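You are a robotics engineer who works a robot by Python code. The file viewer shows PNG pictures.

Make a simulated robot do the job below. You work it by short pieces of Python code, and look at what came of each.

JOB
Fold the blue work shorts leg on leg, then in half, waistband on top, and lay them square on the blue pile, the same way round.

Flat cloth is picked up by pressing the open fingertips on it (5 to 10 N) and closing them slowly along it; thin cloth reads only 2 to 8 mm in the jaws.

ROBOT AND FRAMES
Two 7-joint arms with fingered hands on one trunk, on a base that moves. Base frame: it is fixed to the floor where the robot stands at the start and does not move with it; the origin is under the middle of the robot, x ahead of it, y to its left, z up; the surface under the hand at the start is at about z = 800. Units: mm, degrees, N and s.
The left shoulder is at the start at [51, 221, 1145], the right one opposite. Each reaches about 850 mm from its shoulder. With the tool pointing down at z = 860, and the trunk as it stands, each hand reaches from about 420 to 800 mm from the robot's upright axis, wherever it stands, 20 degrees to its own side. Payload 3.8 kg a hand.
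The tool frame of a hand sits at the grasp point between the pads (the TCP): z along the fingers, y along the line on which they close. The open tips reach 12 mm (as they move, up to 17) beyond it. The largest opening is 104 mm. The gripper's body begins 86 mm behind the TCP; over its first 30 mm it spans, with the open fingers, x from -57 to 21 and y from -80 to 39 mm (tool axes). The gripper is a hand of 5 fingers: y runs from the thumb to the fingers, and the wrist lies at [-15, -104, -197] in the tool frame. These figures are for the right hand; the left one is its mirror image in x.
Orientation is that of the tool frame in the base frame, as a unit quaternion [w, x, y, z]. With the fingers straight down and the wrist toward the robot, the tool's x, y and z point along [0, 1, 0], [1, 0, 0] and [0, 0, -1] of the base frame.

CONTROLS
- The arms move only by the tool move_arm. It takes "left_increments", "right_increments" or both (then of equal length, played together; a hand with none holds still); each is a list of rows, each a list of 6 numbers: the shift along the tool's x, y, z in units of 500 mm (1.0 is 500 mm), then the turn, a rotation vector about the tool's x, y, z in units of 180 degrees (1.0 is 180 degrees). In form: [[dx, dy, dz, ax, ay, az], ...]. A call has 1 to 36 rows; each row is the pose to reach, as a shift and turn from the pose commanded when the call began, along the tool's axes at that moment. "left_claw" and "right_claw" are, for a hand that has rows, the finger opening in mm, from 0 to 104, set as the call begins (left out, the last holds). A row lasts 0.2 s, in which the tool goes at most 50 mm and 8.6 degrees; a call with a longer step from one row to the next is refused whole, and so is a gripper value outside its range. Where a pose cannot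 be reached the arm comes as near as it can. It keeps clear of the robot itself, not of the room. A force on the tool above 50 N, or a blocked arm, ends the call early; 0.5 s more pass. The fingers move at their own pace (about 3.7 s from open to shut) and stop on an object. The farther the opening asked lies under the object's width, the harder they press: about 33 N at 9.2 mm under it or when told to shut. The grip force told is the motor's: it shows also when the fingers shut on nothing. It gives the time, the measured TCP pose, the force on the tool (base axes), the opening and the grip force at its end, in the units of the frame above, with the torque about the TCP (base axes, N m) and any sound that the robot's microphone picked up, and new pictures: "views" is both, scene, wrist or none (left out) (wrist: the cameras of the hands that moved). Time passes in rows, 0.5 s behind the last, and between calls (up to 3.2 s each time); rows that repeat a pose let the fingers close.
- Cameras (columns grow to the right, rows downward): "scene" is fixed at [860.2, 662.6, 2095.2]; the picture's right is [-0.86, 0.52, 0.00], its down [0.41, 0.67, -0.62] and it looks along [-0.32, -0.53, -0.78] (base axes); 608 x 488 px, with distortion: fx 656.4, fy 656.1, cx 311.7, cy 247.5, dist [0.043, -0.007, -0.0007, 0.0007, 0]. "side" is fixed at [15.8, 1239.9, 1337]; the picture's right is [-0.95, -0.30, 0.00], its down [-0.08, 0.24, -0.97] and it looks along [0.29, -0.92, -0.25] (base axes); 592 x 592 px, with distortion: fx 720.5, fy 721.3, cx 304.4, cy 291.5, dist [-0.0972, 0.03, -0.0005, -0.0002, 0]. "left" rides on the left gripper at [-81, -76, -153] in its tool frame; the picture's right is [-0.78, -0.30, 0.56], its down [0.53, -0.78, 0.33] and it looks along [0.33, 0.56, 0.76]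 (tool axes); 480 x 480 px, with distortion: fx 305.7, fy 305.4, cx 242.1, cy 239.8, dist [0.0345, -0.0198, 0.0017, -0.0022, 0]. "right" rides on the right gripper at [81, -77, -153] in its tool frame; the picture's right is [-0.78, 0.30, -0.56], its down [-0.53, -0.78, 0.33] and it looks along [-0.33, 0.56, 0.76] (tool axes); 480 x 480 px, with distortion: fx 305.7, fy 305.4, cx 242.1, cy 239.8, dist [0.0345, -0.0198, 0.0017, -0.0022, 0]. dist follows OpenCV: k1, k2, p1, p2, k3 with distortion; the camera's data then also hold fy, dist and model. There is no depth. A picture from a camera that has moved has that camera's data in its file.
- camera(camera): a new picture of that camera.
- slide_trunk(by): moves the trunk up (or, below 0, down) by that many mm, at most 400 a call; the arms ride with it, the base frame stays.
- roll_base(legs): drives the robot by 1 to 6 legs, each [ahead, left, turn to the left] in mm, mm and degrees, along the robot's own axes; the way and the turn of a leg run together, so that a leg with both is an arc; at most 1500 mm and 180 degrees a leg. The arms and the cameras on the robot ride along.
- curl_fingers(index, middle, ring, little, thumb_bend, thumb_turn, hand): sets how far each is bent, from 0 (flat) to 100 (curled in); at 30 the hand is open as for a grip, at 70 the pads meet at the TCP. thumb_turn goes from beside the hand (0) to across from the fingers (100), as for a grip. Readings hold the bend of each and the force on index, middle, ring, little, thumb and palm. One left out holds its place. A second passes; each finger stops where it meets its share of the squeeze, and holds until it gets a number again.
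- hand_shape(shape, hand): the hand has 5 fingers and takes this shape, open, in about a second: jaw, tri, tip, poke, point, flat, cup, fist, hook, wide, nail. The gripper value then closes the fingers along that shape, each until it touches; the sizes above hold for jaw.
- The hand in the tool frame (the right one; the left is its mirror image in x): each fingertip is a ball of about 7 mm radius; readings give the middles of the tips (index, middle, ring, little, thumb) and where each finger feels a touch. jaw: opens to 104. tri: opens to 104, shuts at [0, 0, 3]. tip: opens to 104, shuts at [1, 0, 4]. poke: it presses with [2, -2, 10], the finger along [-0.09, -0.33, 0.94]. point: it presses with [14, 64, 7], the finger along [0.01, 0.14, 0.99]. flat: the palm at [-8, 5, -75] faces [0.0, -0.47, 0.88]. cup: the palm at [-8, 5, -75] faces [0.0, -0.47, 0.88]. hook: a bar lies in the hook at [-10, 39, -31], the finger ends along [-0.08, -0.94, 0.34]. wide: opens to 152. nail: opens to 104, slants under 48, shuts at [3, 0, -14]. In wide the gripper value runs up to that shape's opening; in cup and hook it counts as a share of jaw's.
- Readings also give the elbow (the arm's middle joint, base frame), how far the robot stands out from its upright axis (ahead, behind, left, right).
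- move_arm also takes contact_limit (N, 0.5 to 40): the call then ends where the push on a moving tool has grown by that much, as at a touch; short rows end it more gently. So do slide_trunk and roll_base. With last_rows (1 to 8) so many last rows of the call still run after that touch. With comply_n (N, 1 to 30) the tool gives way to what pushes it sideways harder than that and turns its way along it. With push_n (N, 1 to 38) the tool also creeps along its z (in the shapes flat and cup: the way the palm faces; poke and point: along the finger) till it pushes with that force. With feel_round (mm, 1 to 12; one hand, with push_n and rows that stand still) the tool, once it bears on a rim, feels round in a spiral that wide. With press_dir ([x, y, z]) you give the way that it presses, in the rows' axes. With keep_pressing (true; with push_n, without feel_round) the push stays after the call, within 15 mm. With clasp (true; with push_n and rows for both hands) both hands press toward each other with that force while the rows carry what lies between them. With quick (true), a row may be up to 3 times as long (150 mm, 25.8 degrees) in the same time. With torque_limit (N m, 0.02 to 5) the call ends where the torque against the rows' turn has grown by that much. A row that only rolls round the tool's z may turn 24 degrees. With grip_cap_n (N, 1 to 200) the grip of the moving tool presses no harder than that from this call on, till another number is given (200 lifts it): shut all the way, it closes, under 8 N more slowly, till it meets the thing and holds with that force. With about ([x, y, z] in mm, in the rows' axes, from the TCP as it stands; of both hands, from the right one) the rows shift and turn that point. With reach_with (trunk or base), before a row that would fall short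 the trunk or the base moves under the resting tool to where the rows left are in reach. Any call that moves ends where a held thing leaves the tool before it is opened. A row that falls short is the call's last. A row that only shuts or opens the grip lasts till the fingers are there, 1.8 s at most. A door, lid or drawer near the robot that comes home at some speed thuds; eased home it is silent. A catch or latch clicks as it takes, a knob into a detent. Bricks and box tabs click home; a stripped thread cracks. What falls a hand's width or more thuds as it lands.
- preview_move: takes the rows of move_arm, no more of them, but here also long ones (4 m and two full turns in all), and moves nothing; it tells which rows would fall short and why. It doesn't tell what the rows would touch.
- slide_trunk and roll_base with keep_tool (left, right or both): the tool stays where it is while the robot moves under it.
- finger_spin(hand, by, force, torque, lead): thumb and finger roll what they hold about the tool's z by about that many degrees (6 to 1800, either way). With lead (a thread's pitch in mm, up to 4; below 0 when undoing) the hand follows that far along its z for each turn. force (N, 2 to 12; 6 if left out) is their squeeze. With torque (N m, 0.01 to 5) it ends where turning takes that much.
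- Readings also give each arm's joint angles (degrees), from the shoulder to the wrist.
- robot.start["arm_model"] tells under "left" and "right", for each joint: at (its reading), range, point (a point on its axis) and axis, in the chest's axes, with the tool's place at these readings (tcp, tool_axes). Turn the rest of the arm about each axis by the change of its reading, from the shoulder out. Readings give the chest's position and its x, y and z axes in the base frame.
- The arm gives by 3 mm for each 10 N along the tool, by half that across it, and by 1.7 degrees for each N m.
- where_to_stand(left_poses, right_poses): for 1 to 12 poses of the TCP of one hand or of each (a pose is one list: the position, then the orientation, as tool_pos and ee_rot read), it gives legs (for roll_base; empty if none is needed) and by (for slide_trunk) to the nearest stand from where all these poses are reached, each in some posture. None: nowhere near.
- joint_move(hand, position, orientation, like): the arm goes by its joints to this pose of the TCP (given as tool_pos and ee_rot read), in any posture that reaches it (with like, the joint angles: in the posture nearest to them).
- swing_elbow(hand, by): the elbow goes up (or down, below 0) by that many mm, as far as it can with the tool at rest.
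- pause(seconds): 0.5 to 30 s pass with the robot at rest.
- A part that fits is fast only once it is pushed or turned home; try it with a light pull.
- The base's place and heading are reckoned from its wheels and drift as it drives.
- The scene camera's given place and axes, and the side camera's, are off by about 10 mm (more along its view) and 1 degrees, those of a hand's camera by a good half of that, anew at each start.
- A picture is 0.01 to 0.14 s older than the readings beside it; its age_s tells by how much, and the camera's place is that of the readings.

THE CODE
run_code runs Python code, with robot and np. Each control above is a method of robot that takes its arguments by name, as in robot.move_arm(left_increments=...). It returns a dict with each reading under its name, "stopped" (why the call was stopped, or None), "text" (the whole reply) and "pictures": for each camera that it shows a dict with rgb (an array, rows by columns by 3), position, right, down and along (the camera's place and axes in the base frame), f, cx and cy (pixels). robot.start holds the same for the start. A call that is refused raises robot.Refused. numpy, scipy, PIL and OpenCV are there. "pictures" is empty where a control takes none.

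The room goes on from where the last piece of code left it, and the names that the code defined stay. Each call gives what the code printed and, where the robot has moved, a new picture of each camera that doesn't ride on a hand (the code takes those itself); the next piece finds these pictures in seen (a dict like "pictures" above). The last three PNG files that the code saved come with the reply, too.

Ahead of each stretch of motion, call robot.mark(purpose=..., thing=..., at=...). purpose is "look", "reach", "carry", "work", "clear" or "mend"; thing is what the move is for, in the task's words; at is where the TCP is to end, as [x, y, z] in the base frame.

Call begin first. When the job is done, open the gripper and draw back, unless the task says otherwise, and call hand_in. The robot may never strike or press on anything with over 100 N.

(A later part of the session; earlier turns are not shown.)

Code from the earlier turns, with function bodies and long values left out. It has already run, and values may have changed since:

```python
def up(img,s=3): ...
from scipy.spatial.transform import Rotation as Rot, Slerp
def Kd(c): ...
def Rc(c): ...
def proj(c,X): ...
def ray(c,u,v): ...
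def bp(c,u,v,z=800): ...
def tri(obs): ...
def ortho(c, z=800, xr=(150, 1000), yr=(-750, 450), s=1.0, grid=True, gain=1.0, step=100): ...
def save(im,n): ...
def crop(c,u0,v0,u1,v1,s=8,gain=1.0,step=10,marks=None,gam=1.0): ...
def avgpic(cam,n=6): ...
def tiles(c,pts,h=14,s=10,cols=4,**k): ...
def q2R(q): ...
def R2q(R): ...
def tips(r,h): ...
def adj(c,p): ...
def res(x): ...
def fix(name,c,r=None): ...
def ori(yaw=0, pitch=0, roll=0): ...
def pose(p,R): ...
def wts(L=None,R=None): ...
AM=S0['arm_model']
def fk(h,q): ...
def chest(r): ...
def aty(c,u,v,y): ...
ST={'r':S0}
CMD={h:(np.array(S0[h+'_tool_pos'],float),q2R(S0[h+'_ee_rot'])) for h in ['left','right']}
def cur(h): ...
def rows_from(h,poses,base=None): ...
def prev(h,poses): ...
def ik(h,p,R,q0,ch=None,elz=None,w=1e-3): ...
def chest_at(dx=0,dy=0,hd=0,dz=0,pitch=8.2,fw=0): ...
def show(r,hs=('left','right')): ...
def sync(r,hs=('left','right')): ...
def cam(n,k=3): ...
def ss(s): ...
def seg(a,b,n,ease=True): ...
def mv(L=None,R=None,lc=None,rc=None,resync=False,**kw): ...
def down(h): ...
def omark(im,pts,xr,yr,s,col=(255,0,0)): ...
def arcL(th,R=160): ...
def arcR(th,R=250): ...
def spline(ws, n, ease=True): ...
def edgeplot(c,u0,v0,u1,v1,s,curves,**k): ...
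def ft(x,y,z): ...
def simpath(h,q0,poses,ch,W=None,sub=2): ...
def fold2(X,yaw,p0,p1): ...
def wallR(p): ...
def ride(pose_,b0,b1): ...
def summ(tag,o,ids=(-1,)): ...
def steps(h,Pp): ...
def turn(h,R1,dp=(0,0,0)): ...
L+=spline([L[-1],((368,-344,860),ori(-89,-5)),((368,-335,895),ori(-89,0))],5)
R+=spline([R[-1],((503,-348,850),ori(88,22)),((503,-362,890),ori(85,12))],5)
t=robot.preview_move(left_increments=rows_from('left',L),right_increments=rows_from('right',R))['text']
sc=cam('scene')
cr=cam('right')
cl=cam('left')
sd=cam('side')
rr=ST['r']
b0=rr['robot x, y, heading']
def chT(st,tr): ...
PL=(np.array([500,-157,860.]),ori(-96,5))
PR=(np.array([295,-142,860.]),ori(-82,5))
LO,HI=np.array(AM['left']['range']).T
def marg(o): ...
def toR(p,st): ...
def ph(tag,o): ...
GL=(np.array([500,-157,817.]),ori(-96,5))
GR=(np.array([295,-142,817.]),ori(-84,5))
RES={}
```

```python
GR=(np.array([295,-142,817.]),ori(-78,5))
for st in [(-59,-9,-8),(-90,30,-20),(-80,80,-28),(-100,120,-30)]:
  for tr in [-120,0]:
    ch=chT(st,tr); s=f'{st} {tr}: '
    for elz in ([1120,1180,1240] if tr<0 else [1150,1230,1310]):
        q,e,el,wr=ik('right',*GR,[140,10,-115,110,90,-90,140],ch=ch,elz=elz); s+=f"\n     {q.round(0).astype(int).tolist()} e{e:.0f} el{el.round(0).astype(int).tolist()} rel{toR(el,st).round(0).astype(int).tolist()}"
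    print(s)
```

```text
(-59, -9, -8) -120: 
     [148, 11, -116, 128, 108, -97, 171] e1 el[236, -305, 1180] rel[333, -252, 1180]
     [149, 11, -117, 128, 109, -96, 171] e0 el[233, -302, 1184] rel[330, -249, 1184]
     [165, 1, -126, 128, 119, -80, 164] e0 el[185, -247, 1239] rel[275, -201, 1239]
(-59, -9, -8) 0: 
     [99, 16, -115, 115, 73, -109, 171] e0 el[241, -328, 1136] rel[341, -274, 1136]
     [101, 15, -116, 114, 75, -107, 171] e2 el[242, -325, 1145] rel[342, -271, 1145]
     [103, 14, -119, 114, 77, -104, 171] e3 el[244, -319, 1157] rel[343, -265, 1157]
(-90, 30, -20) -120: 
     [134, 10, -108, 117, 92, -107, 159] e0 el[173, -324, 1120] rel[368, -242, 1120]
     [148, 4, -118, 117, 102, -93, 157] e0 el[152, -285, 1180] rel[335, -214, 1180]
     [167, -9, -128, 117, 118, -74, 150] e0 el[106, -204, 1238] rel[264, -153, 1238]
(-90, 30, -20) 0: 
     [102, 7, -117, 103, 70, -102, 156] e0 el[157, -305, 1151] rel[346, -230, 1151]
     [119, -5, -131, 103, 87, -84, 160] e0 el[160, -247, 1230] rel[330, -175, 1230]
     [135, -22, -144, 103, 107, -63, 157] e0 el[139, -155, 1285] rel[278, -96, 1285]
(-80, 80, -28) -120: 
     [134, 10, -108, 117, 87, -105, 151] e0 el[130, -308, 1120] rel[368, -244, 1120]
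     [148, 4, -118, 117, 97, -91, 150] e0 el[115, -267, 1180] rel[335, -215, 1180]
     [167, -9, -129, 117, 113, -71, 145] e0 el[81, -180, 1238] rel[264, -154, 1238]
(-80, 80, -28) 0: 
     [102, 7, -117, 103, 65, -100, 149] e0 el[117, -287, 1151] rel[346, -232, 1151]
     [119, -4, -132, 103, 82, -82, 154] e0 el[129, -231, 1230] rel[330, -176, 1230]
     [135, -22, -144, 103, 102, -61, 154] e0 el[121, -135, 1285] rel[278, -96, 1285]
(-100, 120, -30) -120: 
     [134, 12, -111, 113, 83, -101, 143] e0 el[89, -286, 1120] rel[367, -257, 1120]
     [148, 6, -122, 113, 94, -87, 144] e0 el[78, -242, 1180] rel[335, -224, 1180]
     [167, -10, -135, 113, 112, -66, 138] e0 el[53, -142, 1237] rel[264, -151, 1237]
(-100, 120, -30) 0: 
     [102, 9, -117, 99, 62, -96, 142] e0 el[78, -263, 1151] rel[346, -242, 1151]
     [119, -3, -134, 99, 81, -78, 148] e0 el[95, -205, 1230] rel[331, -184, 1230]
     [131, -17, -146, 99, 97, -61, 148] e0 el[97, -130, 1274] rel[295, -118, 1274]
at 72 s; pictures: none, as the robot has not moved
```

```python
ax=np.array([np.cos(np.radians(-9.3)),np.sin(np.radians(-9.3)),0]); ay=np.array([-ax[1],ax[0],0])
PNL=np.array([467,-371,0.])
def pp(s,t,z): return PNL+ax*s+ay*t+[0,0,z]     # s: from the pile's fold toward the wall, t: to the left
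def lay(t,yaw): return [(pp(200,t,1095),ori(yaw,20)),(pp(240,t,1068),ori(yaw,22)),(pp(130,t,955),ori(yaw,28)),(pp(25,t,852),ori(yaw,30))]
for st in [(-40,-190,-20),(-50,-220,-12),(-30,-160,-28),(-60,-250,-15)]:
  for tr in [-120,0]:
    ch=chT(st,tr); print(st,tr)
    ws=lay(-32,-11); q,e,el,wr=ik('left',*ws[0],[100,30,-80,60,50,-60,40],ch=ch,elz=1100 if tr<0 else 1150); o=simpath('left',q,spline(ws,14),ch); print('   ',ph('L',o))
    ws=lay(-237,0)
    for elz in ([950,1100,1250] if tr<0 else [1000,1150,1320]):
        q,e,el,wr=ik('right',*ws[0],[100,40,-80,60,50,-50,40],ch=ch,elz=elz); o=simpath('right',q,spline(ws,14),ch); print('   ',el.round(0),ph('R',o),'wrist wall',round(min(wallR(a[3]) for a in o)))
```

```text
(-40, -190, -20) -120
    L err 0 m(11, 6) ez 977 wall 583 q[103, 20, -91, 115, 18, -103, 96] el[419, -48, 977]
    [ 242. -558. 1016.] R err 0 m(20, 4) ez 735 wall 133 q[35, 7, 12, 124, 33, -78, -19] el[66, -506, 735] wrist wall 74
    [ 165. -637. 1099.] R err 0 m(20, 4) ez 997 wall -76 q[102, 81, -89, 124, 38, -29, 53] el[-48, -724, 997] wrist wall 74
    [ 142. -586. 1193.] R err 0 m(1, 3) ez 1042 wall -73 q[148, 77, -138, 124, 30, -24, 69] el[-42, -722, 1042] wrist wall 74
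(-40, -190, -20) 0
    L err 0 m(22, 2) ez 1004 wall 578 q[69, 17, -89, 98, -6, -89, 93] el[341, -30, 1004]
    [ 195. -537. 1086.] R err 0 m(26, 2) ez 863 wall 151 q[17, 6, 10, 104, 37, -55, -32] el[-8, -472, 863] wrist wall 74
    [ 147. -618. 1150.] R err 0 m(29, 4) ez 1031 wall -39 q[44, 63, -55, 104, 21, -21, 49] el[-53, -686, 1031] wrist wall 74
    [ 140. -582. 1272.] R err 3 m(1, 3) ez 1180 wall -35 q[117, 56, -145, 104, 147, 26, -43] el[20, -694, 1180] wrist wall 68
(-50, -220, -12) -120
    L err 0 m(12, 2) ez 965 wall 546 q[101, 15, -89, 113, 15, -98, 92] el[384, -36, 965]
    [ 267. -580.  988.] R err 0 m(13, 4) ez 727 wall 112 q[28, 9, 18, 131, 32, -79, -15] el[64, -528, 727] wrist wall 74
    [ 166. -680. 1099.] R err 0 m(13, 4) ez 1001 wall -97 q[111, 92, -99, 131, 33, -32, 60] el[-39, -748, 1001] wrist wall 74
    [ 135. -632. 1199.] R err 0 m(1, 3) ez 990 wall -97 q[159, 93, -146, 131, 34, -33, 57] el[-41, -747, 990] wrist wall 74
(-50, -220, -12) 0
    L err 0 m(8, 2) ez 986 wall 528 q[65, 13, -85, 96, -10, -82, 87] el[294, -27, 986]
    [ 211. -558. 1051.] R err 0 m(29, 2) ez 857 wall 133 q[10, 7, 14, 112, 34, -54, -27] el[-17, -496, 857] wrist wall 74
    [ 145. -671. 1150.] R err 0 m(31, 4) ez 1071 wall -80 q[44, 75, -60, 112, 0, -25, 78] el[-31, -731, 1071] wrist wall 74
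    [ 134. -632. 1287.] R err 0 m(3, 3) ez 1116 wall -82 q[87, 76, -107, 112, -13, -26, 100] el[-8, -737, 1116] wrist wall 74
(-30, -160, -28) -120
    L err 0 m(6, 6) ez 983 wall 606 q[104, 24, -92, 117, 20, -108, 100] el[450, -61, 983]
    [ 210. -532. 1064.] R err 8 m(12, 4) ez 752 wall 164 q[43, -7, 13, 115, 28, -82, -32] el[97, -443, 752] wrist wall 74
    [ 178. -567. 1099.] R err 8 m(12, 4) ez 963 wall -46 q[86, 69, -70, 115, 49, -30, 36] el[-58, -692, 963] wrist wall 74
    [ 161. -543. 1157.] R err 8 m(1, 3) ez 1049 wall -44 q[134, 66, -124, 115, 35, -19, 65] el[-48, -692, 1049] wrist wall 74
(-30, -160, -28) 0
    L err 0 m(20, 6) ez 1014 wall 606 q[71, 21, -90, 100, -3, -94, 98] el[379, -38, 1014]
    [ 175. -512. 1149.] R err 18 m(2, 2) ez 901 wall 174 q[32, -21, 27, 95, 26, -68, -60] el[76, -363, 901] wrist wall 74
    [ 169. -523. 1162.] R err 19 m(11, 2) ez 883 wall 166 q[28, -11, 18, 95, 32, -64, -51] el[44, -396, 883] wrist wall 74
    [ 155. -529. 1219.] R err 18 m(2, 5) ez 1158 wall -7 q[107, 50, -132, 95, 143, 17, -43] el[-4, -661, 1158] wrist wall 74
(-60, -250, -15) -120
    L err 0 m(17, 6) ez 979 wall 565 q[103, 26, -91, 120, 17, -97, 94] el[384, -37, 979]
    [ 254. -591.  995.] R err 0 m(14, 4) ez 727 wall 102 q[31, 6, 9, 130, 25, -78, -12] el[57, -545, 727] wrist wall 74
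    [ 168. -693. 1099.] R err 0 m(14, 4) ez 998 wall -129 q[104, 81, -92, 130, 28, -38, 66] el[-23, -783, 998] wrist wall 74
    [ 134. -636. 1206.] R err 0 m(1, 3) ez 1051 wall -125 q[153, 76, -143, 130, 22, -34, 81] el[-15, -779, 1051] wrist wall 74
(-60, -250, -15) 0
    L err 0 m(24, 2) ez 1005 wall 556 q[68, 23, -88, 103, -6, -83, 91] el[305, -28, 1005]
    [ 199. -571. 1061.] R err 0 m(26, 2) ez 857 wall 117 q[12, 5, 7, 111, 28, -52, -23] el[-25, -516, 857] wrist wall 74
    [ 146. -680. 1150.] R err 0 m(33, 4) ez 1041 wall -98 q[48, 65, -61, 111, 4, -29, 69] el[-32, -750, 1041] wrist wall 74
    [ 135. -635. 1290.] R err 0 m(2, 3) ez 1111 wall -104 q[88, 67, -109, 111, -10, -30, 99] el[0, -761, 1111] wrist wall 74
at 72 s; pictures: none, as the robot has not moved
```

```python
def swing(h,q,ch,dz):
    cp,cR=ch; q=np.array(q,float); p0,R0,pts,_=fk(h,q); z0=(cp+cR@pts[3])[2]; tgt=(cp+cR@p0,cR@R0); last=z0
    for it in range(400):
        pp_,RR,pts,axs=fk(h,q); J=np.vstack([np.cross(axs,pp_-pts).T,300*axs.T]); n=np.linalg.svd(J)[2][-1]
        z=(cp+cR@pts[3])[2]
        if abs(z-z0)>=abs(dz): break
        g=((cp+cR@fk(h,q+n*0.1)[2][3])[2]-z)/0.1
        if abs(g)<0.03: break
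        q2=q+n*np.sign(g*dz)*1.5
        if ((q2<LO+1)|(q2>HI-1)).any(): break
        q=simpath(h,q2,[tgt],ch)[-1][0]
    return q,cp+cR@fk(h,q)[2][3]
def pair(mid,ang,z,pl,pr,d=205,dl=-2,dr=12):
    # ang: direction from the fold to the free ends
    n=np.array([-np.sin(np.radians(ang)),np.cos(np.radians(ang)),0]); m=np.array([mid[0],mid[1],z],float)
    return (m+n*d/2,ori(ang+dl,pl)),(m-n*d/2,ori(ang+dr,pr))
SB=(-40,-190,-20)
for SA in [(-90,40,-22),(-80,80,-28)]:
    chA=chT(SA,0); chB=chT(SB,0)
    l0=ride((cur('left')[0]+[0,0,120],cur('left')[1]),b0,SA); r0=ride((cur('right')[0]+[0,0,120],cur('right')[1]),b0,SA)
    ql=simpath('left',rr['left_joint angles'],[l0],chA)[-1][0]; qr=simpath('right',rr['right_joint angles'],[r0],chA)[-1][0]
    gl,gr=pair((397,-150),-94,817,5,5); pl_,pr_=pair((397,-150),-94,860,5,5)
    ol=simpath('left',ql,spline([l0,((430,-170,960),ori(-98,0)),pl_,gl],14),chA)
    orr=simpath('right',qr,spline([r0,((320,-390,990),ori(-5,8)),((290,-210,920),ori(-68,5)),pr_,gr],14),chA)
    print(SA,l0[0].round(0),r0[0].round(0)); print('  ',ph('L',ol)); print('  ',ph('R',orr))
    eB=pair(pp(228,-135,0),-9.3,1095,20,20,dr=9); eA=[ride(e,SB,SA) for e in eB]; mA=(eA[0][0]+eA[1][0])/2; aA=-9.3+SA[2]-SB[2]
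    W=[(gl,gr),pair((395,-185),-94,900,5,5),pair((398,-235),-88,1060,8,8),pair((398+0.4*(mA[0]-398),-235+0.5*(mA[1]+235)),(-88+aA)/2,1095,12,12),tuple(eA)]
    ol=simpath('left',ol[-1][0],spline([w[0] for w in W],20),chA); orr=simpath('right',orr[-1][0],spline([w[1] for w in W],20),chA)
    print('  ',mA.round(0),ph('L',ol)); print('  ',ph('R',orr))
    for dz in [0,-60,-100,-140]:
        q,el=swing('right',orr[-1][0],chB,dz)
        o=simpath('right',q,spline(lay(-237,0)[1:],14),chB); print('    swing',dz,q.round(0),el.round(0),ph('R',o),[a[2].round(0).astype(int).tolist() for a in o[3:12:3]])
    o=simpath('left',ol[-1][0],spline(lay(-32,-11)[1:],14),chB); print('   ',ph('L',o))
```

```text
(-90, 40, -22) [ 246. -377. 1014.] [ 375. -438. 1009.]
   L err 0 m(19, 2) ez 1069 wall 765 q[82, 25, -86, 59, 112, -50, -55] el[325, 214, 1069]
   R err 0 m(1, 6) ez 1076 wall 155 q[93, 9, -108, 101, 63, -110, 153] el[139, -311, 1109]
   [ 608. -336. 1095.] L err 0 m(22, 2) ez 1075 wall 786 q[117, 0, -111, 43, 69, -56, 64] el[290, 93, 1229]
   R err 0 m(1, 6) ez 1119 wall 216 q[107, 21, -88, 32, 100, -43, -11] el[108, -359, 1189]
    swing 0 [107.  21. -88.  32. 100. -43. -11.] [ 172. -582. 1189.] R err 0 m(37, 4) ez 1069 wall -49 q[63, 67, -78, 104, 7, -19, 71] el[-41, -698, 1069] [[109, -651, 1161], [55, -683, 1138], [5, -697, 1100]]
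    swing -60 [ 90.   4.  -1.  32.  23. -62. -24.] [ 203. -534. 1134.] R err 0 m(26, 2) ez 863 wall 152 q[17, 6, 10, 105, 37, -55, -32] el[-8, -472, 863] [[168, -528, 1008], [115, -513, 935], [54, -494, 889]]
    swing -100 [ 90.   4.  -1.  32.  23. -62. -24.] [ 203. -534. 1134.] R err 0 m(26, 2) ez 863 wall 152 q[17, 6, 10, 105, 37, -55, -32] el[-8, -472, 863] [[168, -528, 1008], [115, -513, 935], [54, -494, 889]]
    swing -140 [ 90.   4.  -1.  32.  23. -62. -24.] [ 203. -534. 1134.] R err 0 m(26, 2) ez 863 wall 152 q[17, 6, 10, 105, 37, -55, -32] el[-8, -472, 863] [[168, -528, 1008], [115, -513, 935], [54, -494, 889]]
    L err 0 m(17, 3) ez 1177 wall 587 q[108, 3, -129, 98, 29, -81, 129] el[358, -105, 1177]
(-80, 80, -28) [ 210. -370. 1014.] [ 332. -444. 1009.]
   L err 0 m(19, 2) ez 1073 wall 768 q[82, 30, -88, 64, 111, -46, -48] el[355, 234, 1073]
   R err 0 m(1, 6) ez 1079 wall 199 q[90, 11, -106, 101, 56, -110, 146] el[105, -299, 1096]
   [ 574. -366. 1095.] L err 0 m(22, 2) ez 1079 wall 788 q[117, 0, -111, 43, 69, -56, 64] el[304, 93, 1229]
   R err 0 m(1, 6) ez 1106 wall 243 q[106, 21, -84, 32, 96, -44, -11] el[76, -338, 1185]
    swing 0 [106.  21. -84.  32.  96. -44. -11.] [ 172. -582. 1185.] R err 0 m(37, 4) ez 1064 wall -48 q[60, 66, -74, 104, 9, -19, 68] el[-43, -697, 1064] [[109, -651, 1151], [54, -683, 1127], [3, -696, 1093]]
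    swing -60 [ 90.   4.  -1.  32.  23. -62. -24.] [ 203. -534. 1135.] R err 0 m(26, 2) ez 863 wall 152 q[17, 5, 10, 105, 37, -55, -32] el[-8, -472, 863] [[168, -528, 1008], [115, -513, 935], [54, -494, 889]]
    swing -100 [ 90.   4.  -1.  32.  23. -62. -24.] [ 203. -534. 1135.] R err 0 m(26, 2) ez 863 wall 152 q[17, 5, 10, 105, 37, -55, -32] el[-8, -472, 863] [[168, -528, 1008], [115, -513, 935], [54, -494, 889]]
    swing -140 [ 90.   4.  -1.  32.  23. -62. -24.] [ 203. -534. 1135.] R err 0 m(26, 2) ez 863 wall 152 q[17, 5, 10, 105, 37, -55, -32] el[-8, -472, 863] [[168, -528, 1008], [115, -513, 935], [54, -494, 889]]
    L err 0 m(17, 3) ez 1176 wall 588 q[108, 4, -129, 98, 29, -81, 129] el[358, -104, 1176]
at 72 s; pictures: none, as the robot has not moved
```

```python
robot.mark(purpose='reach',thing='fold of the folded blue work shorts',at=[295,-142,860])
r=robot.roll_base(legs=[[-42,45,-15]]); sync(r); show(r)
sc=cam('scene'); sd=cam('side'); cl=cam('left'); cr=cam('right')
save(ortho(sc,z=815,xr=(180,620),yr=(-480,0),s=2.4,gain=1.3,step=50),'b.png')
ch=chest(r); l0=cur('left'); r0=cur('right')
pl_=(np.array([500,-157,868.]),ori(-96,5)); pr_=(np.array([295,-140,868.]),ori(-82,5))
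La=spline([l0,((330,-250,930),ori(-100,0)),((470,-150,915),ori(-97,3)),pl_,],22); La+= [pl_]*4
Ra=spline([r0,((345,-440,925),ori(35,10)),((300,-380,935),ori(-10,8)),((290,-230,915),ori(-65,5)),pr_],26)
print(steps('left',La),steps('right',Ra))
ol=simpath('left',r['left_joint angles'],La,ch); orr=simpath('right',r['right_joint angles'],Ra,ch); print(ph('L',ol)); print(ph('R',orr))
print([int(np.linalg.norm(a[0]-b[0])) for a,b in zip(La,Ra)])
print(robot.preview_move(left_increments=rows_from('left',La),right_increments=rows_from('right',Ra))['text'])
```

```text
t 73.3 stopped None
left [239.7, -381.6, 892.5] z [-0.  0. -1.] y [-0.25 -0.97  0.  ] F [0.3, 0.3, -0.1] w 45.6 gf 0.1 ff [0.0, 0.1, 0.0, 0.0, 0.0, 0.0] q [118.8, -6.0, -86.6, 73.5, 99.5, -58.0, -0.7] el [327.1, 40.9, 1057.1]
right [367.4, -445.0, 887.7] z [ 0.07  0.2  -0.98] y [0.33 0.92 0.21] F [-1.9, -4.1, 0.4] w 36.8 gf 0.0 ff [0.0, 0.0, 0.0, 0.0, 0.0, 0.1] q [95.2, 46.2, -52.8, 58.6, 117.0, -99.8, -74.9] el [39.0, -462.0, 971.0]
base [-92.4, 44.2, -23.3] chest [-29.7, 19.0, 1017.1] [0.8696, -0.3749, -0.3214] trunk [-103.0, 354.0]
(np.float64(25.8), np.float64(0.6)) (np.float64(19.3), np.float64(9.0))
L err 0 m(19, 2) ez 1007 wall 749 q[108, 38, -81, 84, 109, -62, -31] el[382, 254, 1007]
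R err 0 m(1, 6) ez 969 wall 143 q[135, 10, -101, 113, 95, -114, 155] el[153, -323, 1128]
[140, 138, 138, 138, 140, 142, 143, 144, 145, 149, 157, 166, 177, 187, 195, 201, 205, 206, 207, 209, 210, 212, 209, 207, 206, 205]
every row is in reach
left fingertips at the last pose, as now bent (base frame): [[490.0, -185.0, 868.0], [507.0, -187.0, 868.0], [524.0, -188.0, 871.0], [538.0, -191.0, 884.0], [502.0, -125.0, 863.0]]
right fingertips at the last pose, as now bent (base frame): [[304.0, -163.0, 866.0], [287.0, -165.0, 866.0], [272.0, -168.0, 870.0], [256.0, -171.0, 883.0], [291.0, -114.0, 863.0]]
at 73 s; pictures: scene, side, b.png
```

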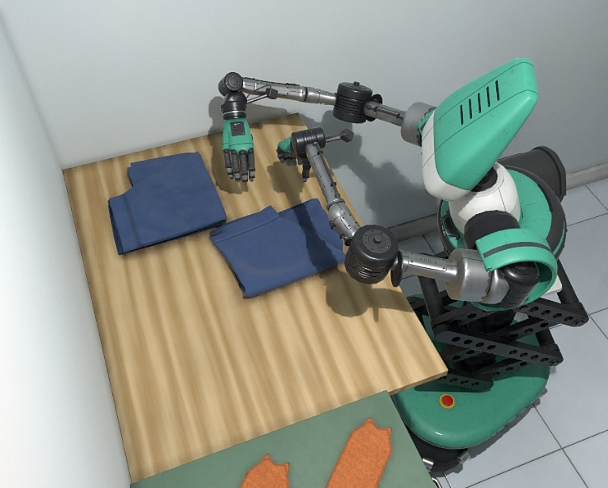

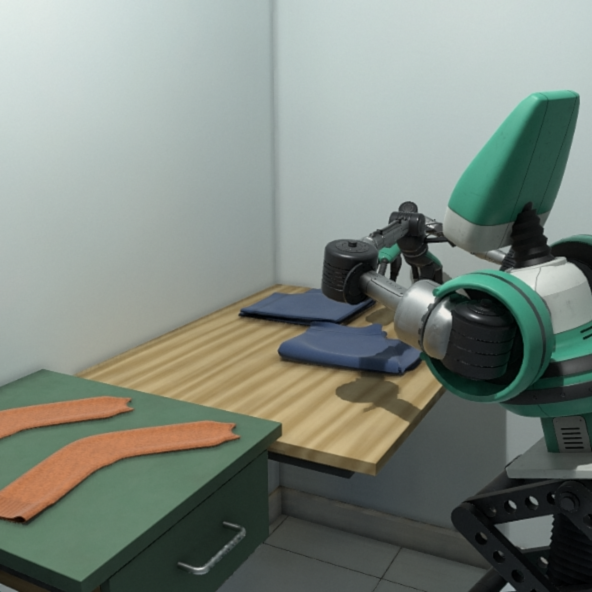

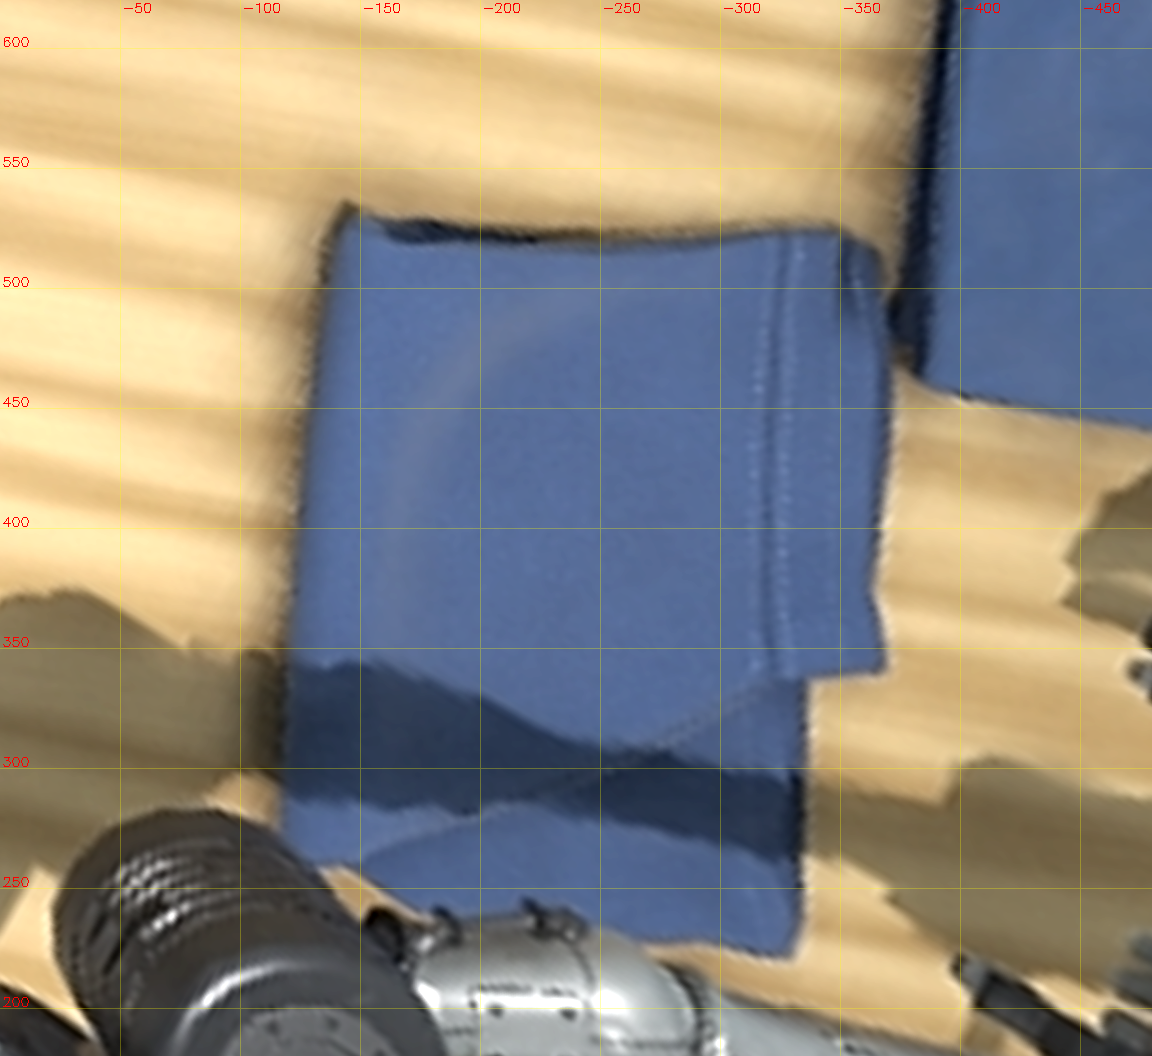

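```python
SPH=np.array([[-15,25,-5,28],[0,-25,-10,15],[-17,35,-50,40],[-17,5,-95,45],[-15,-45,-140,45],[-15,-104,-197,52],[81,-77,-153,28],[40,-77,-160,15]],float)
def spheres(h,pose_,o):
    S=SPH.copy()
    if h=='left': S[:,0]*=-1
    c=pose_[0]+S[:,:3]@pose_[1].T; fa=[o[2]+(o[3]-o[2])*s for s in np.linspace(0,1,7)]
    return np.vstack([c,fa]),np.r_[S[:,3],65,np.full(6,35)]
def clear(L,R,ol,orr):
    out=[]
    for a,b,c,d in zip(L,R,ol,orr):
        p,r1=spheres('left',a,c); q,r2=spheres('right',b,d)
        out.append(int((np.linalg.norm(p[:,None]-q[None],axis=2)-r1[:,None]-r2[None]).min()))
    return out
La=spline([l0,((262,-290,915),ori(-102,0)),((370,-185,925),ori(-99,0)),((480,-152,905),ori(-97,3)),pl_,],20); La+= [pl_]*9
Ra=spline([r0,((360,-460,915),ori(40,10)),((310,-400,935),ori(-10,8)),((290,-240,915),ori(-63,5)),pr_],29)
print(steps('left',La),steps('right',Ra))
ol=simpath('left',r['left_joint angles'],La,ch); orr=simpath('right',r['right_joint angles'],Ra,ch); print(ph('L',ol)); print(ph('R',orr)); cc=clear(La,Ra,ol,orr); print(cc)
t=robot.preview_move(left_increments=rows_from('left',La),right_increments=rows_from('right',Ra))['text']; print(t[:200])
if t.startswith('every') and min(cc[3:])>8 and steps('right',Ra)[1]<8.5:
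    r=mv(La,Ra,lc=57,rc=57); show(r)
    sc=cam('scene'); sd=cam('side'); cr=cam('right'); cl=cam('left')
    Tl=tips(r,'left'); Tr=tips(r,'right'); print(Tl.round(0),Tr.round(0))
    save(np.hstack([up(cl['rgb'],1.3),up(cr['rgb'],1.3)]),'a.png')
    xr,yr=(220,560),(-250,-60)
    A=omark(ortho(cl,z=812,xr=xr,yr=yr,s=3,gain=1.5,step=20),Tl,xr,yr,3); B=omark(ortho(cr,z=812,xr=xr,yr=yr,s=3,gain=1.6,step=20),Tr,xr,yr,3)
    save(np.hstack([A,B]),'b.png')
    save(np.vstack([crop(sd,260,300,440,390,6,gain=1.2,gam=0.8,marks=proj(sd,np.vstack([Tl,Tr]))),crop(sc,200,210,380,320,6,gain=1.2,gam=0.8,marks=proj(sc,np.vstack([Tl,Tr])))]),'c.png')
```

```text
(np.float64(27.5), np.float64(0.9)) (np.float64(18.5), np.float64(8.4))
L err 0 m(19, 2) ez 1008 wall 752 q[108, 38, -81, 84, 109, -61, -31] el[382, 254, 1008]
R err 0 m(1, 6) ez 970 wall 144 q[135, 10, -101, 113, 95, -114, 155] el[153, -324, 1128]
[61, 68, 75, 83, 86, 91, 96, 100, 103, 108, 116, 122, 131, 142, 143, 137, 126, 114, 101, 90, 74, 62, 50, 40, 31, 24, 18, 15, 12]
every row is in reach
left fingertips at the last pose, as now bent (base frame): [[490.0, -185.0, 868.0], [507.0, -187.0, 868.0], [524.0, -188.0, 871.0], [538.0, -191.0, 884.0], [502.0, -125.0, 863.0
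t 79.7 stopped None
left [499.0, -155.2, 868.8] z [-0.   -0.09 -1.  ] y [-0.1  -0.99  0.09] F [-0.2, 0.2, -0.1] w 56.0 gf 0.1 ff [0.0, 0.1, 0.0, 0.0, 0.1, 0.0] q [108.9, 38.4, -81.9, 83.9, 109.6, -61.0, -31.2] el [380.1, 256.1, 1010.0]
right [294.3, -138.9, 868.7] z [ 0.01 -0.09 -1.  ] y [ 0.14 -0.99  0.09] F [0.3, 2.8, -0.5] w 56.0 gf 0.0 ff [0.0, 0.1, 0.0, 0.0, 0.0, 0.0] q [144.3, 7.3, -107.5, 113.0, 101.6, -105.4, 154.1] el [135.9, -302.0, 1168.9]
base [-92.6, 44.2, -23.3] chest [-31.2, 20.1, 1017.4] [0.8705, -0.3744, -0.3195] trunk [-103.0, 354.0]
[[ 489. -189.  868.]
 [ 507. -191.  868.]
 [ 523. -193.  871.]
 [ 537. -196.  884.]
 [ 502. -119.  863.]] [[ 304. -174.  868.]
 [ 289. -176.  868.]
 [ 272. -179.  872.]
 [ 258. -181.  884.]
 [ 289. -103.  862.]]
at 80 s; pictures: scene, side, a.png, b.png, c.png
```

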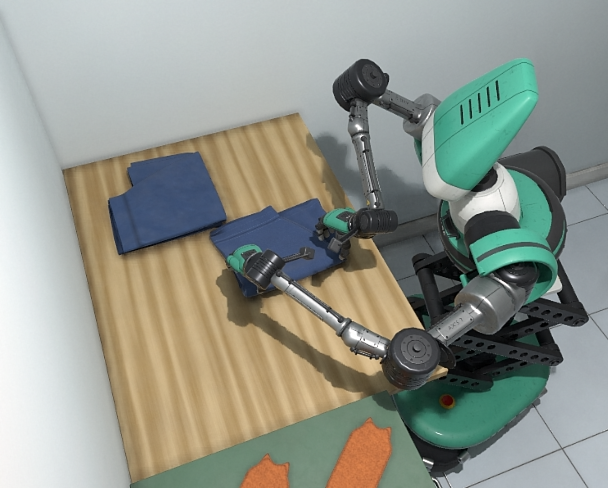

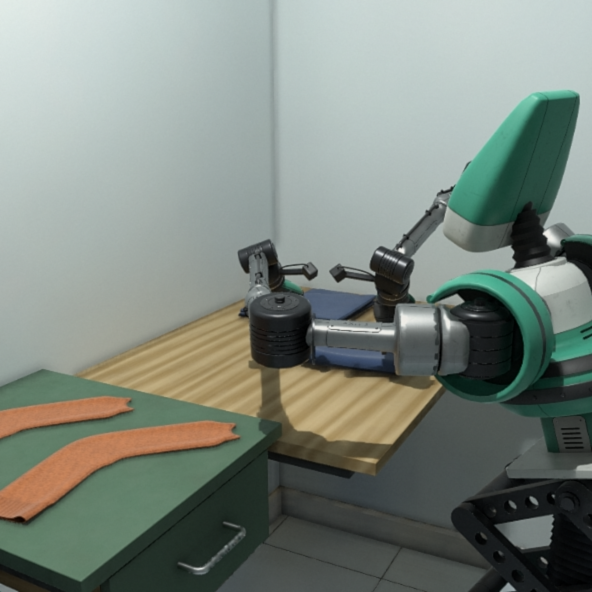

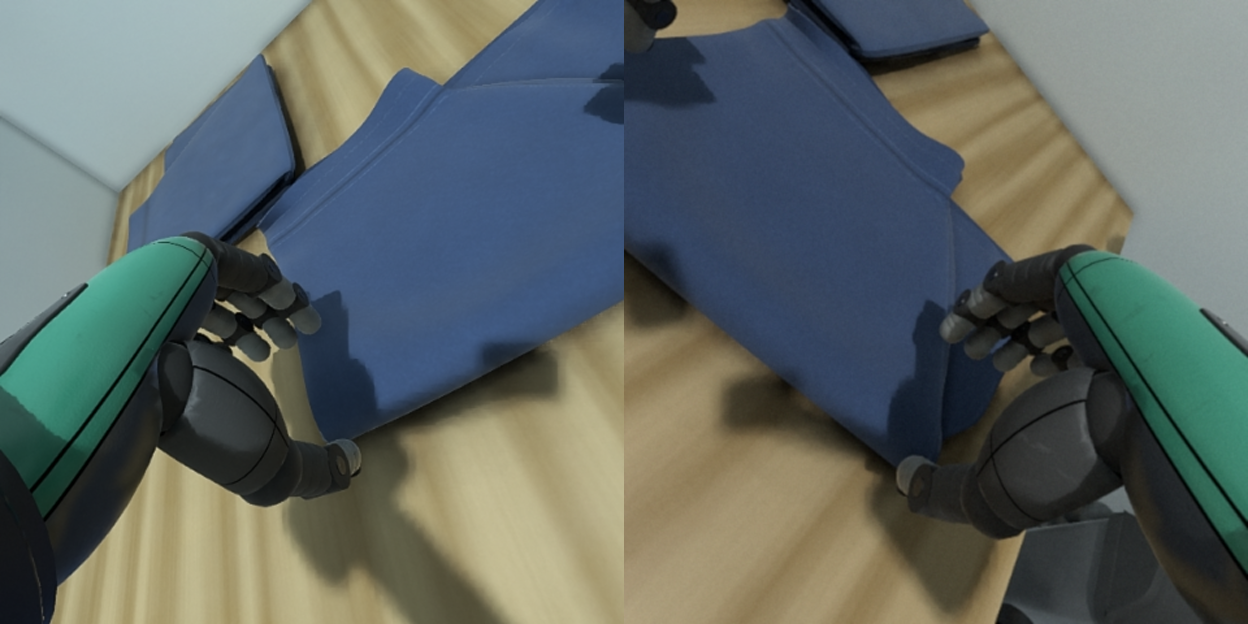

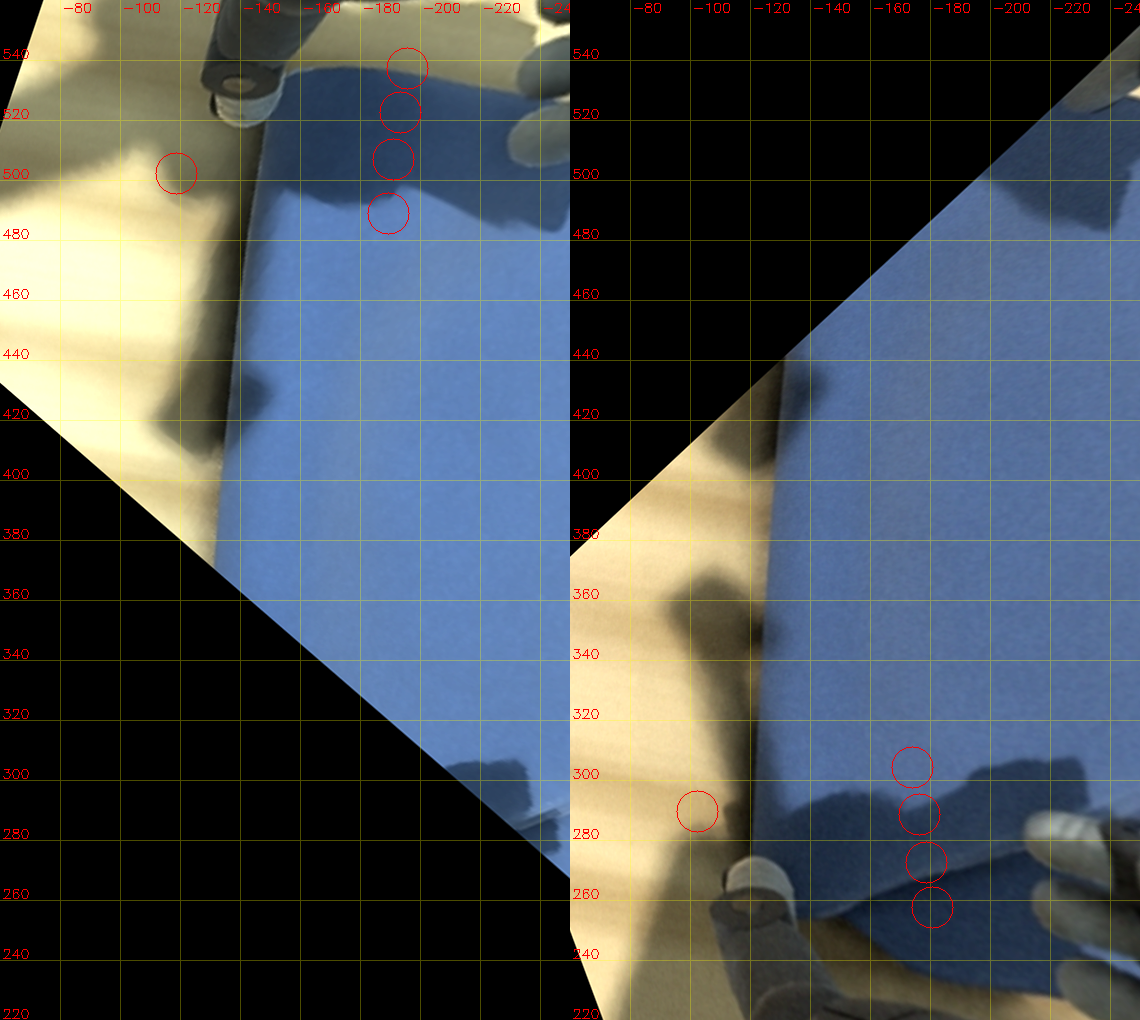

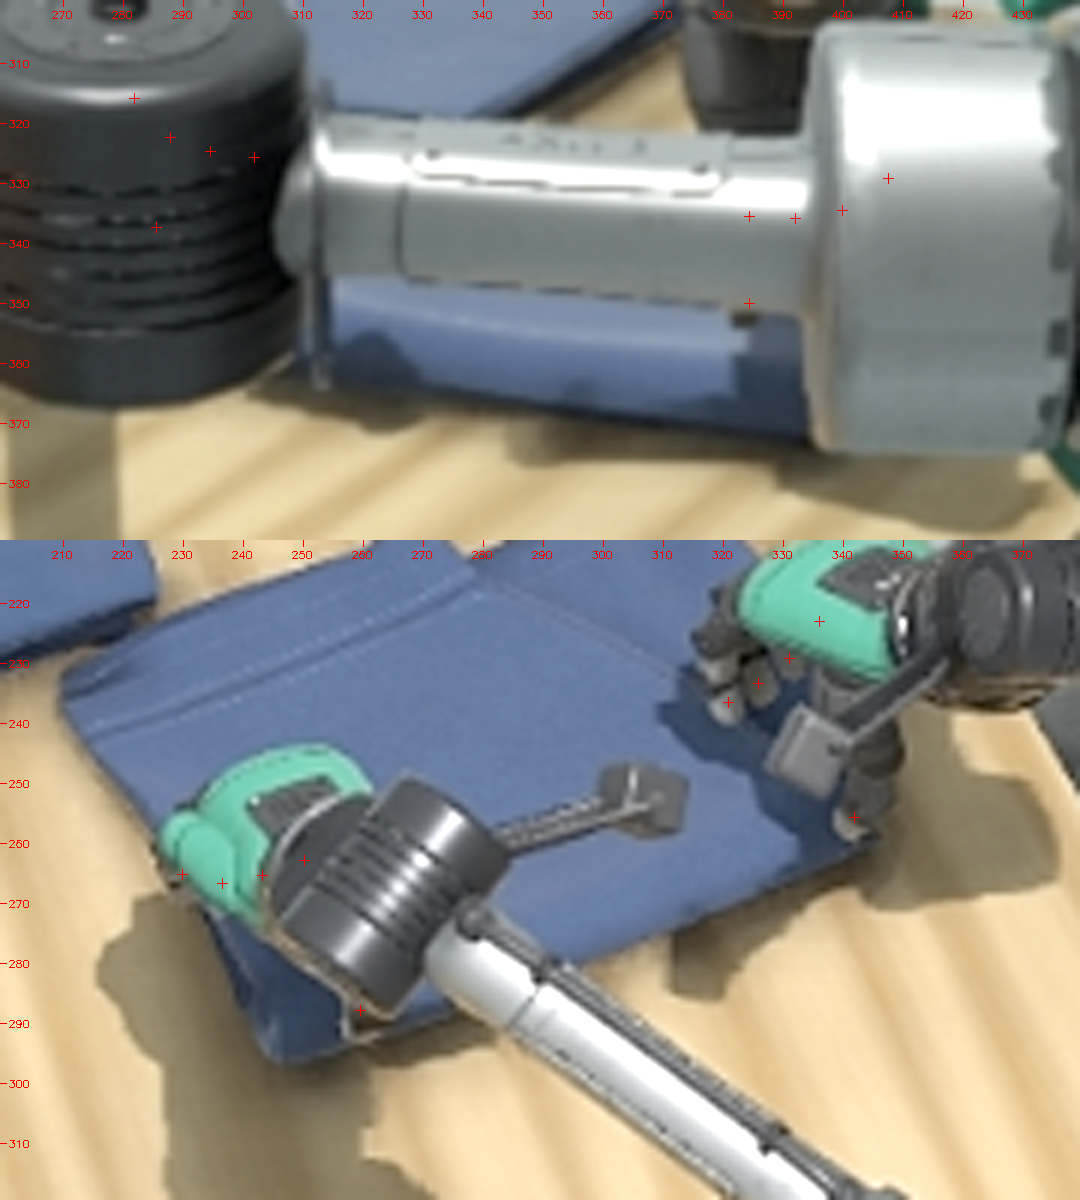

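```python
robot.mark(purpose='reach',thing='fold of the folded blue work shorts',at=[293,-140,822])
gl=(np.array([495,-161,824.]),ori(-96,5)); gr=(np.array([293,-140,824.]),ori(-82,5))
L=spline([CMD['left'],(gl[0]+[0,0,22],gl[1]),gl],6)+[gl]*3; R=spline([CMD['right'],(gr[0]+[0,0,22],gr[1]),gr],6)+[gr]*3
r=mv(L,R,push_n=8); show(r); print(tips(r,'left').round(1),tips(r,'right').round(1))
cr=cam('right'); cl=cam('left')
save(np.hstack([crop(cl,120,180,360,420,3,gam=0.7,step=0),crop(cr,140,180,380,420,3,gam=0.6,step=0)]),'a.png')
```

```text
t 82.0 stopped None
left [494.4, -161.3, 817.5] z [ 0.  -0.1 -1. ] y [-0.1  -0.99  0.1 ] F [1.1, 0.8, 9.2] w 56.8 gf 0.0 ff [0.1, 0.0, 0.0, 0.1, 2.5, 0.0] q [103.1, 38.3, -82.5, 85.3, 106.0, -55.8, -32.1] el [380.0, 256.0, 985.1]
right [292.7, -139.5, 814.4] z [ 0.02 -0.1  -1.  ] y [ 0.14 -0.99  0.1 ] F [1.5, 3.8, 8.1] w 56.8 gf 0.0 ff [0.0, 0.0, 0.0, 0.1, 1.5, 0.0] q [138.9, 4.8, -112.1, 114.2, 96.5, -101.8, 159.0] el [155.0, -297.0, 1143.2]
base [-92.6, 44.2, -23.3] chest [-32.1, 21.0, 1017.6] [0.8709, -0.3747, -0.318] trunk [-103.0, 354.0]
[[ 484.5 -195.6  817. ]
 [ 502.2 -197.4  817.1]
 [ 517.9 -199.2  821.8]
 [ 532.6 -201.7  833.7]
 [ 497.7 -126.1  811. ]] [[ 303.3 -173.5  813.5]
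 [ 287.  -177.   813.8]
 [ 270.9 -179.3  817.7]
 [ 255.8 -181.2  829.8]
 [ 288.  -104.1  808.1]]
at 82 s; pictures: scene, side, a.png
```

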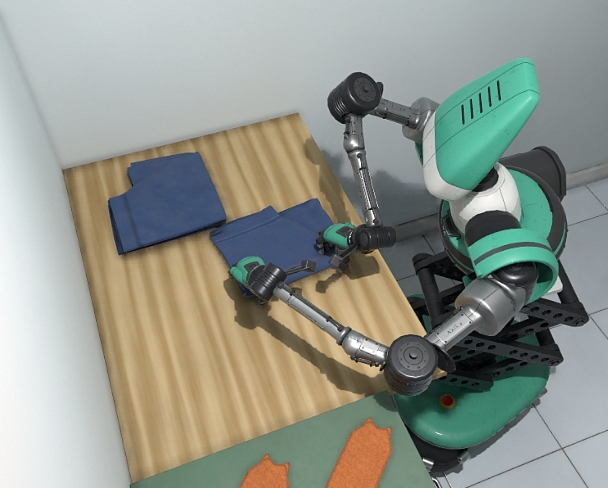

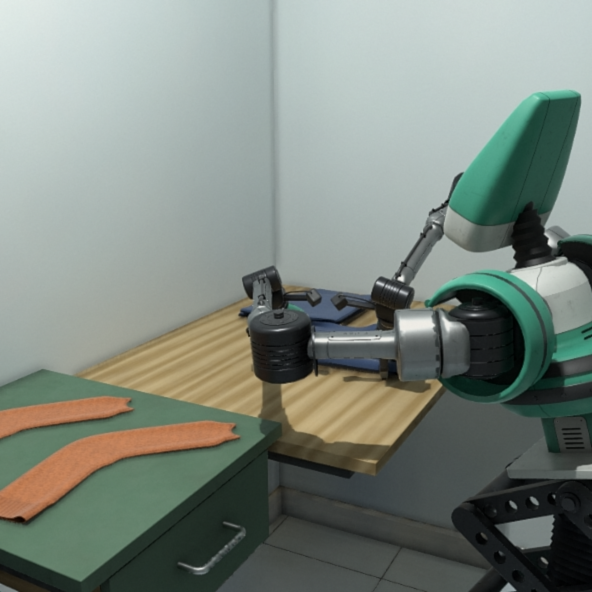

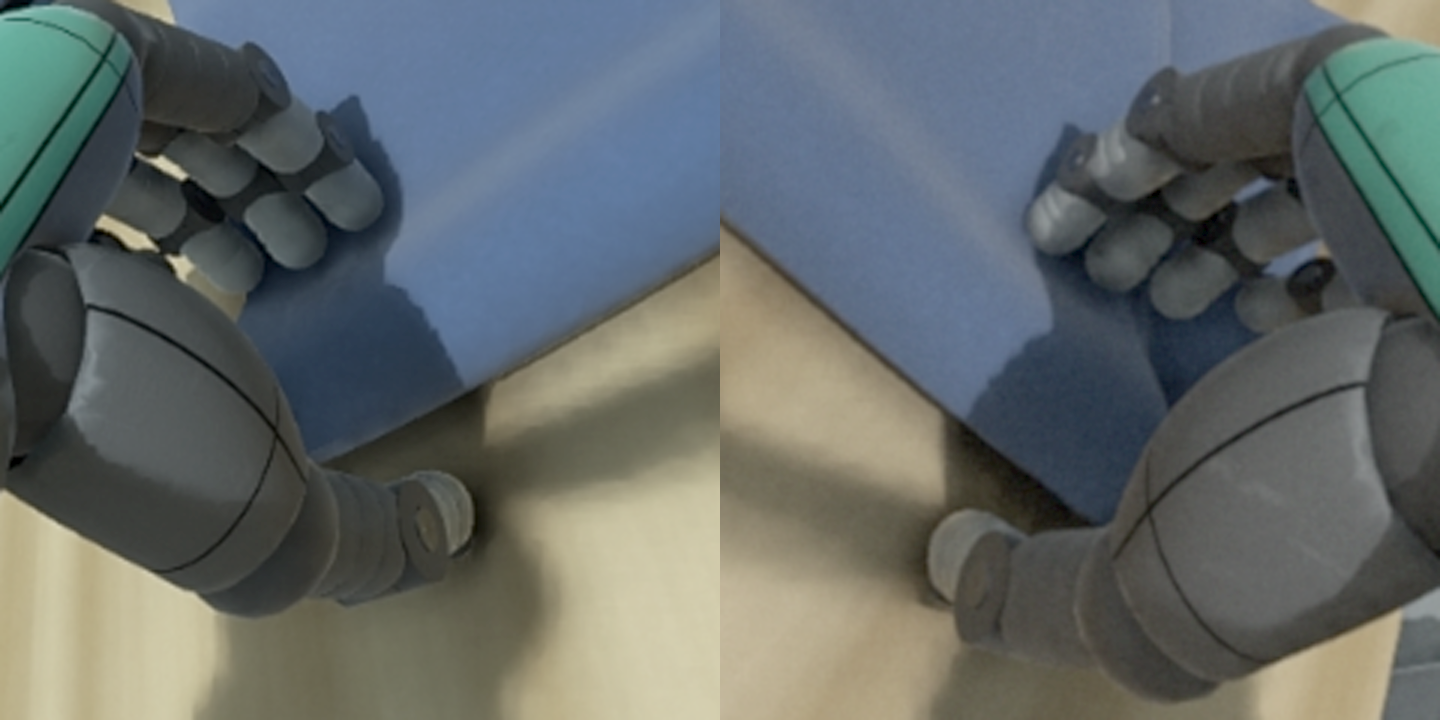

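```python
robot.mark(purpose='work',thing='pinch the fold of the folded blue work shorts',at=[296,-158,816])
pl,Rl=CMD['left']; pr,Rr=CMD['right']
fr=[0.03,0.13,0.23,0.33,0.43,0.53,0.63,0.73,0.83,0.93,1,1]
L=[(pl+np.array([0,-18,0])*f,Rl) for f in fr]; R=[(pr+np.array([1,-20,0])*f,Rr) for f in fr]
r=mv(L,R,lc=0,rc=0,push_n=8); show(r); print(tips(r,'left').round(1),tips(r,'right').round(1))
cr=cam('right'); cl=cam('left'); sc=cam('scene')
save(np.hstack([crop(cl,60,140,400,480,2,gam=0.7,step=0),crop(cr,80,140,420,480,2,gam=0.6,step=0)]),'a.png')
save(crop(sc,200,180,380,320,7,gain=1.3,gam=0.8),'c.png')
```

```text
t 88.1 stopped None
left [493.9, -177.5, 819.4] z [-0.  -0.1 -1. ] y [-0.1  -0.99  0.1 ] F [0.3, 2.3, 8.5] w 10.8 gf 33.1 ff [0.1, 0.0, 0.1, 0.0, 0.0, 0.1] q [103.3, 35.2, -82.3, 82.5, 105.4, -56.2, -31.6] el [381.9, 239.8, 984.9]
right [294.0, -157.8, 815.6] z [ 0.02 -0.09 -1.  ] y [ 0.14 -0.99  0.1 ] F [3.3, 5.4, 7.9] w 19.2 gf 33.1 ff [0.0, 0.0, 0.0, 0.0, 0.0, 0.0] q [139.3, 8.1, -113.2, 116.0, 94.9, -101.2, 157.4] el [147.1, -313.3, 1145.0]
base [-92.5, 44.2, -23.3] chest [-31.8, 21.3, 1017.7] [0.8709, -0.3748, -0.318] trunk [-103.0, 354.0]
[[ 487.1 -192.6  816.7]
 [ 503.8 -192.6  818.7]
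 [ 520.1 -191.   821.1]
 [ 536.1 -192.8  832.7]
 [ 492.8 -174.3  818.9]] [[ 302.7 -185.2  815.4]
 [ 286.2 -186.7  815.2]
 [ 270.1 -183.8  818. ]
 [ 254.9 -188.8  830.1]
 [ 298.7 -166.1  819.1]]
at 88 s; pictures: scene, side, a.png, c.png
```

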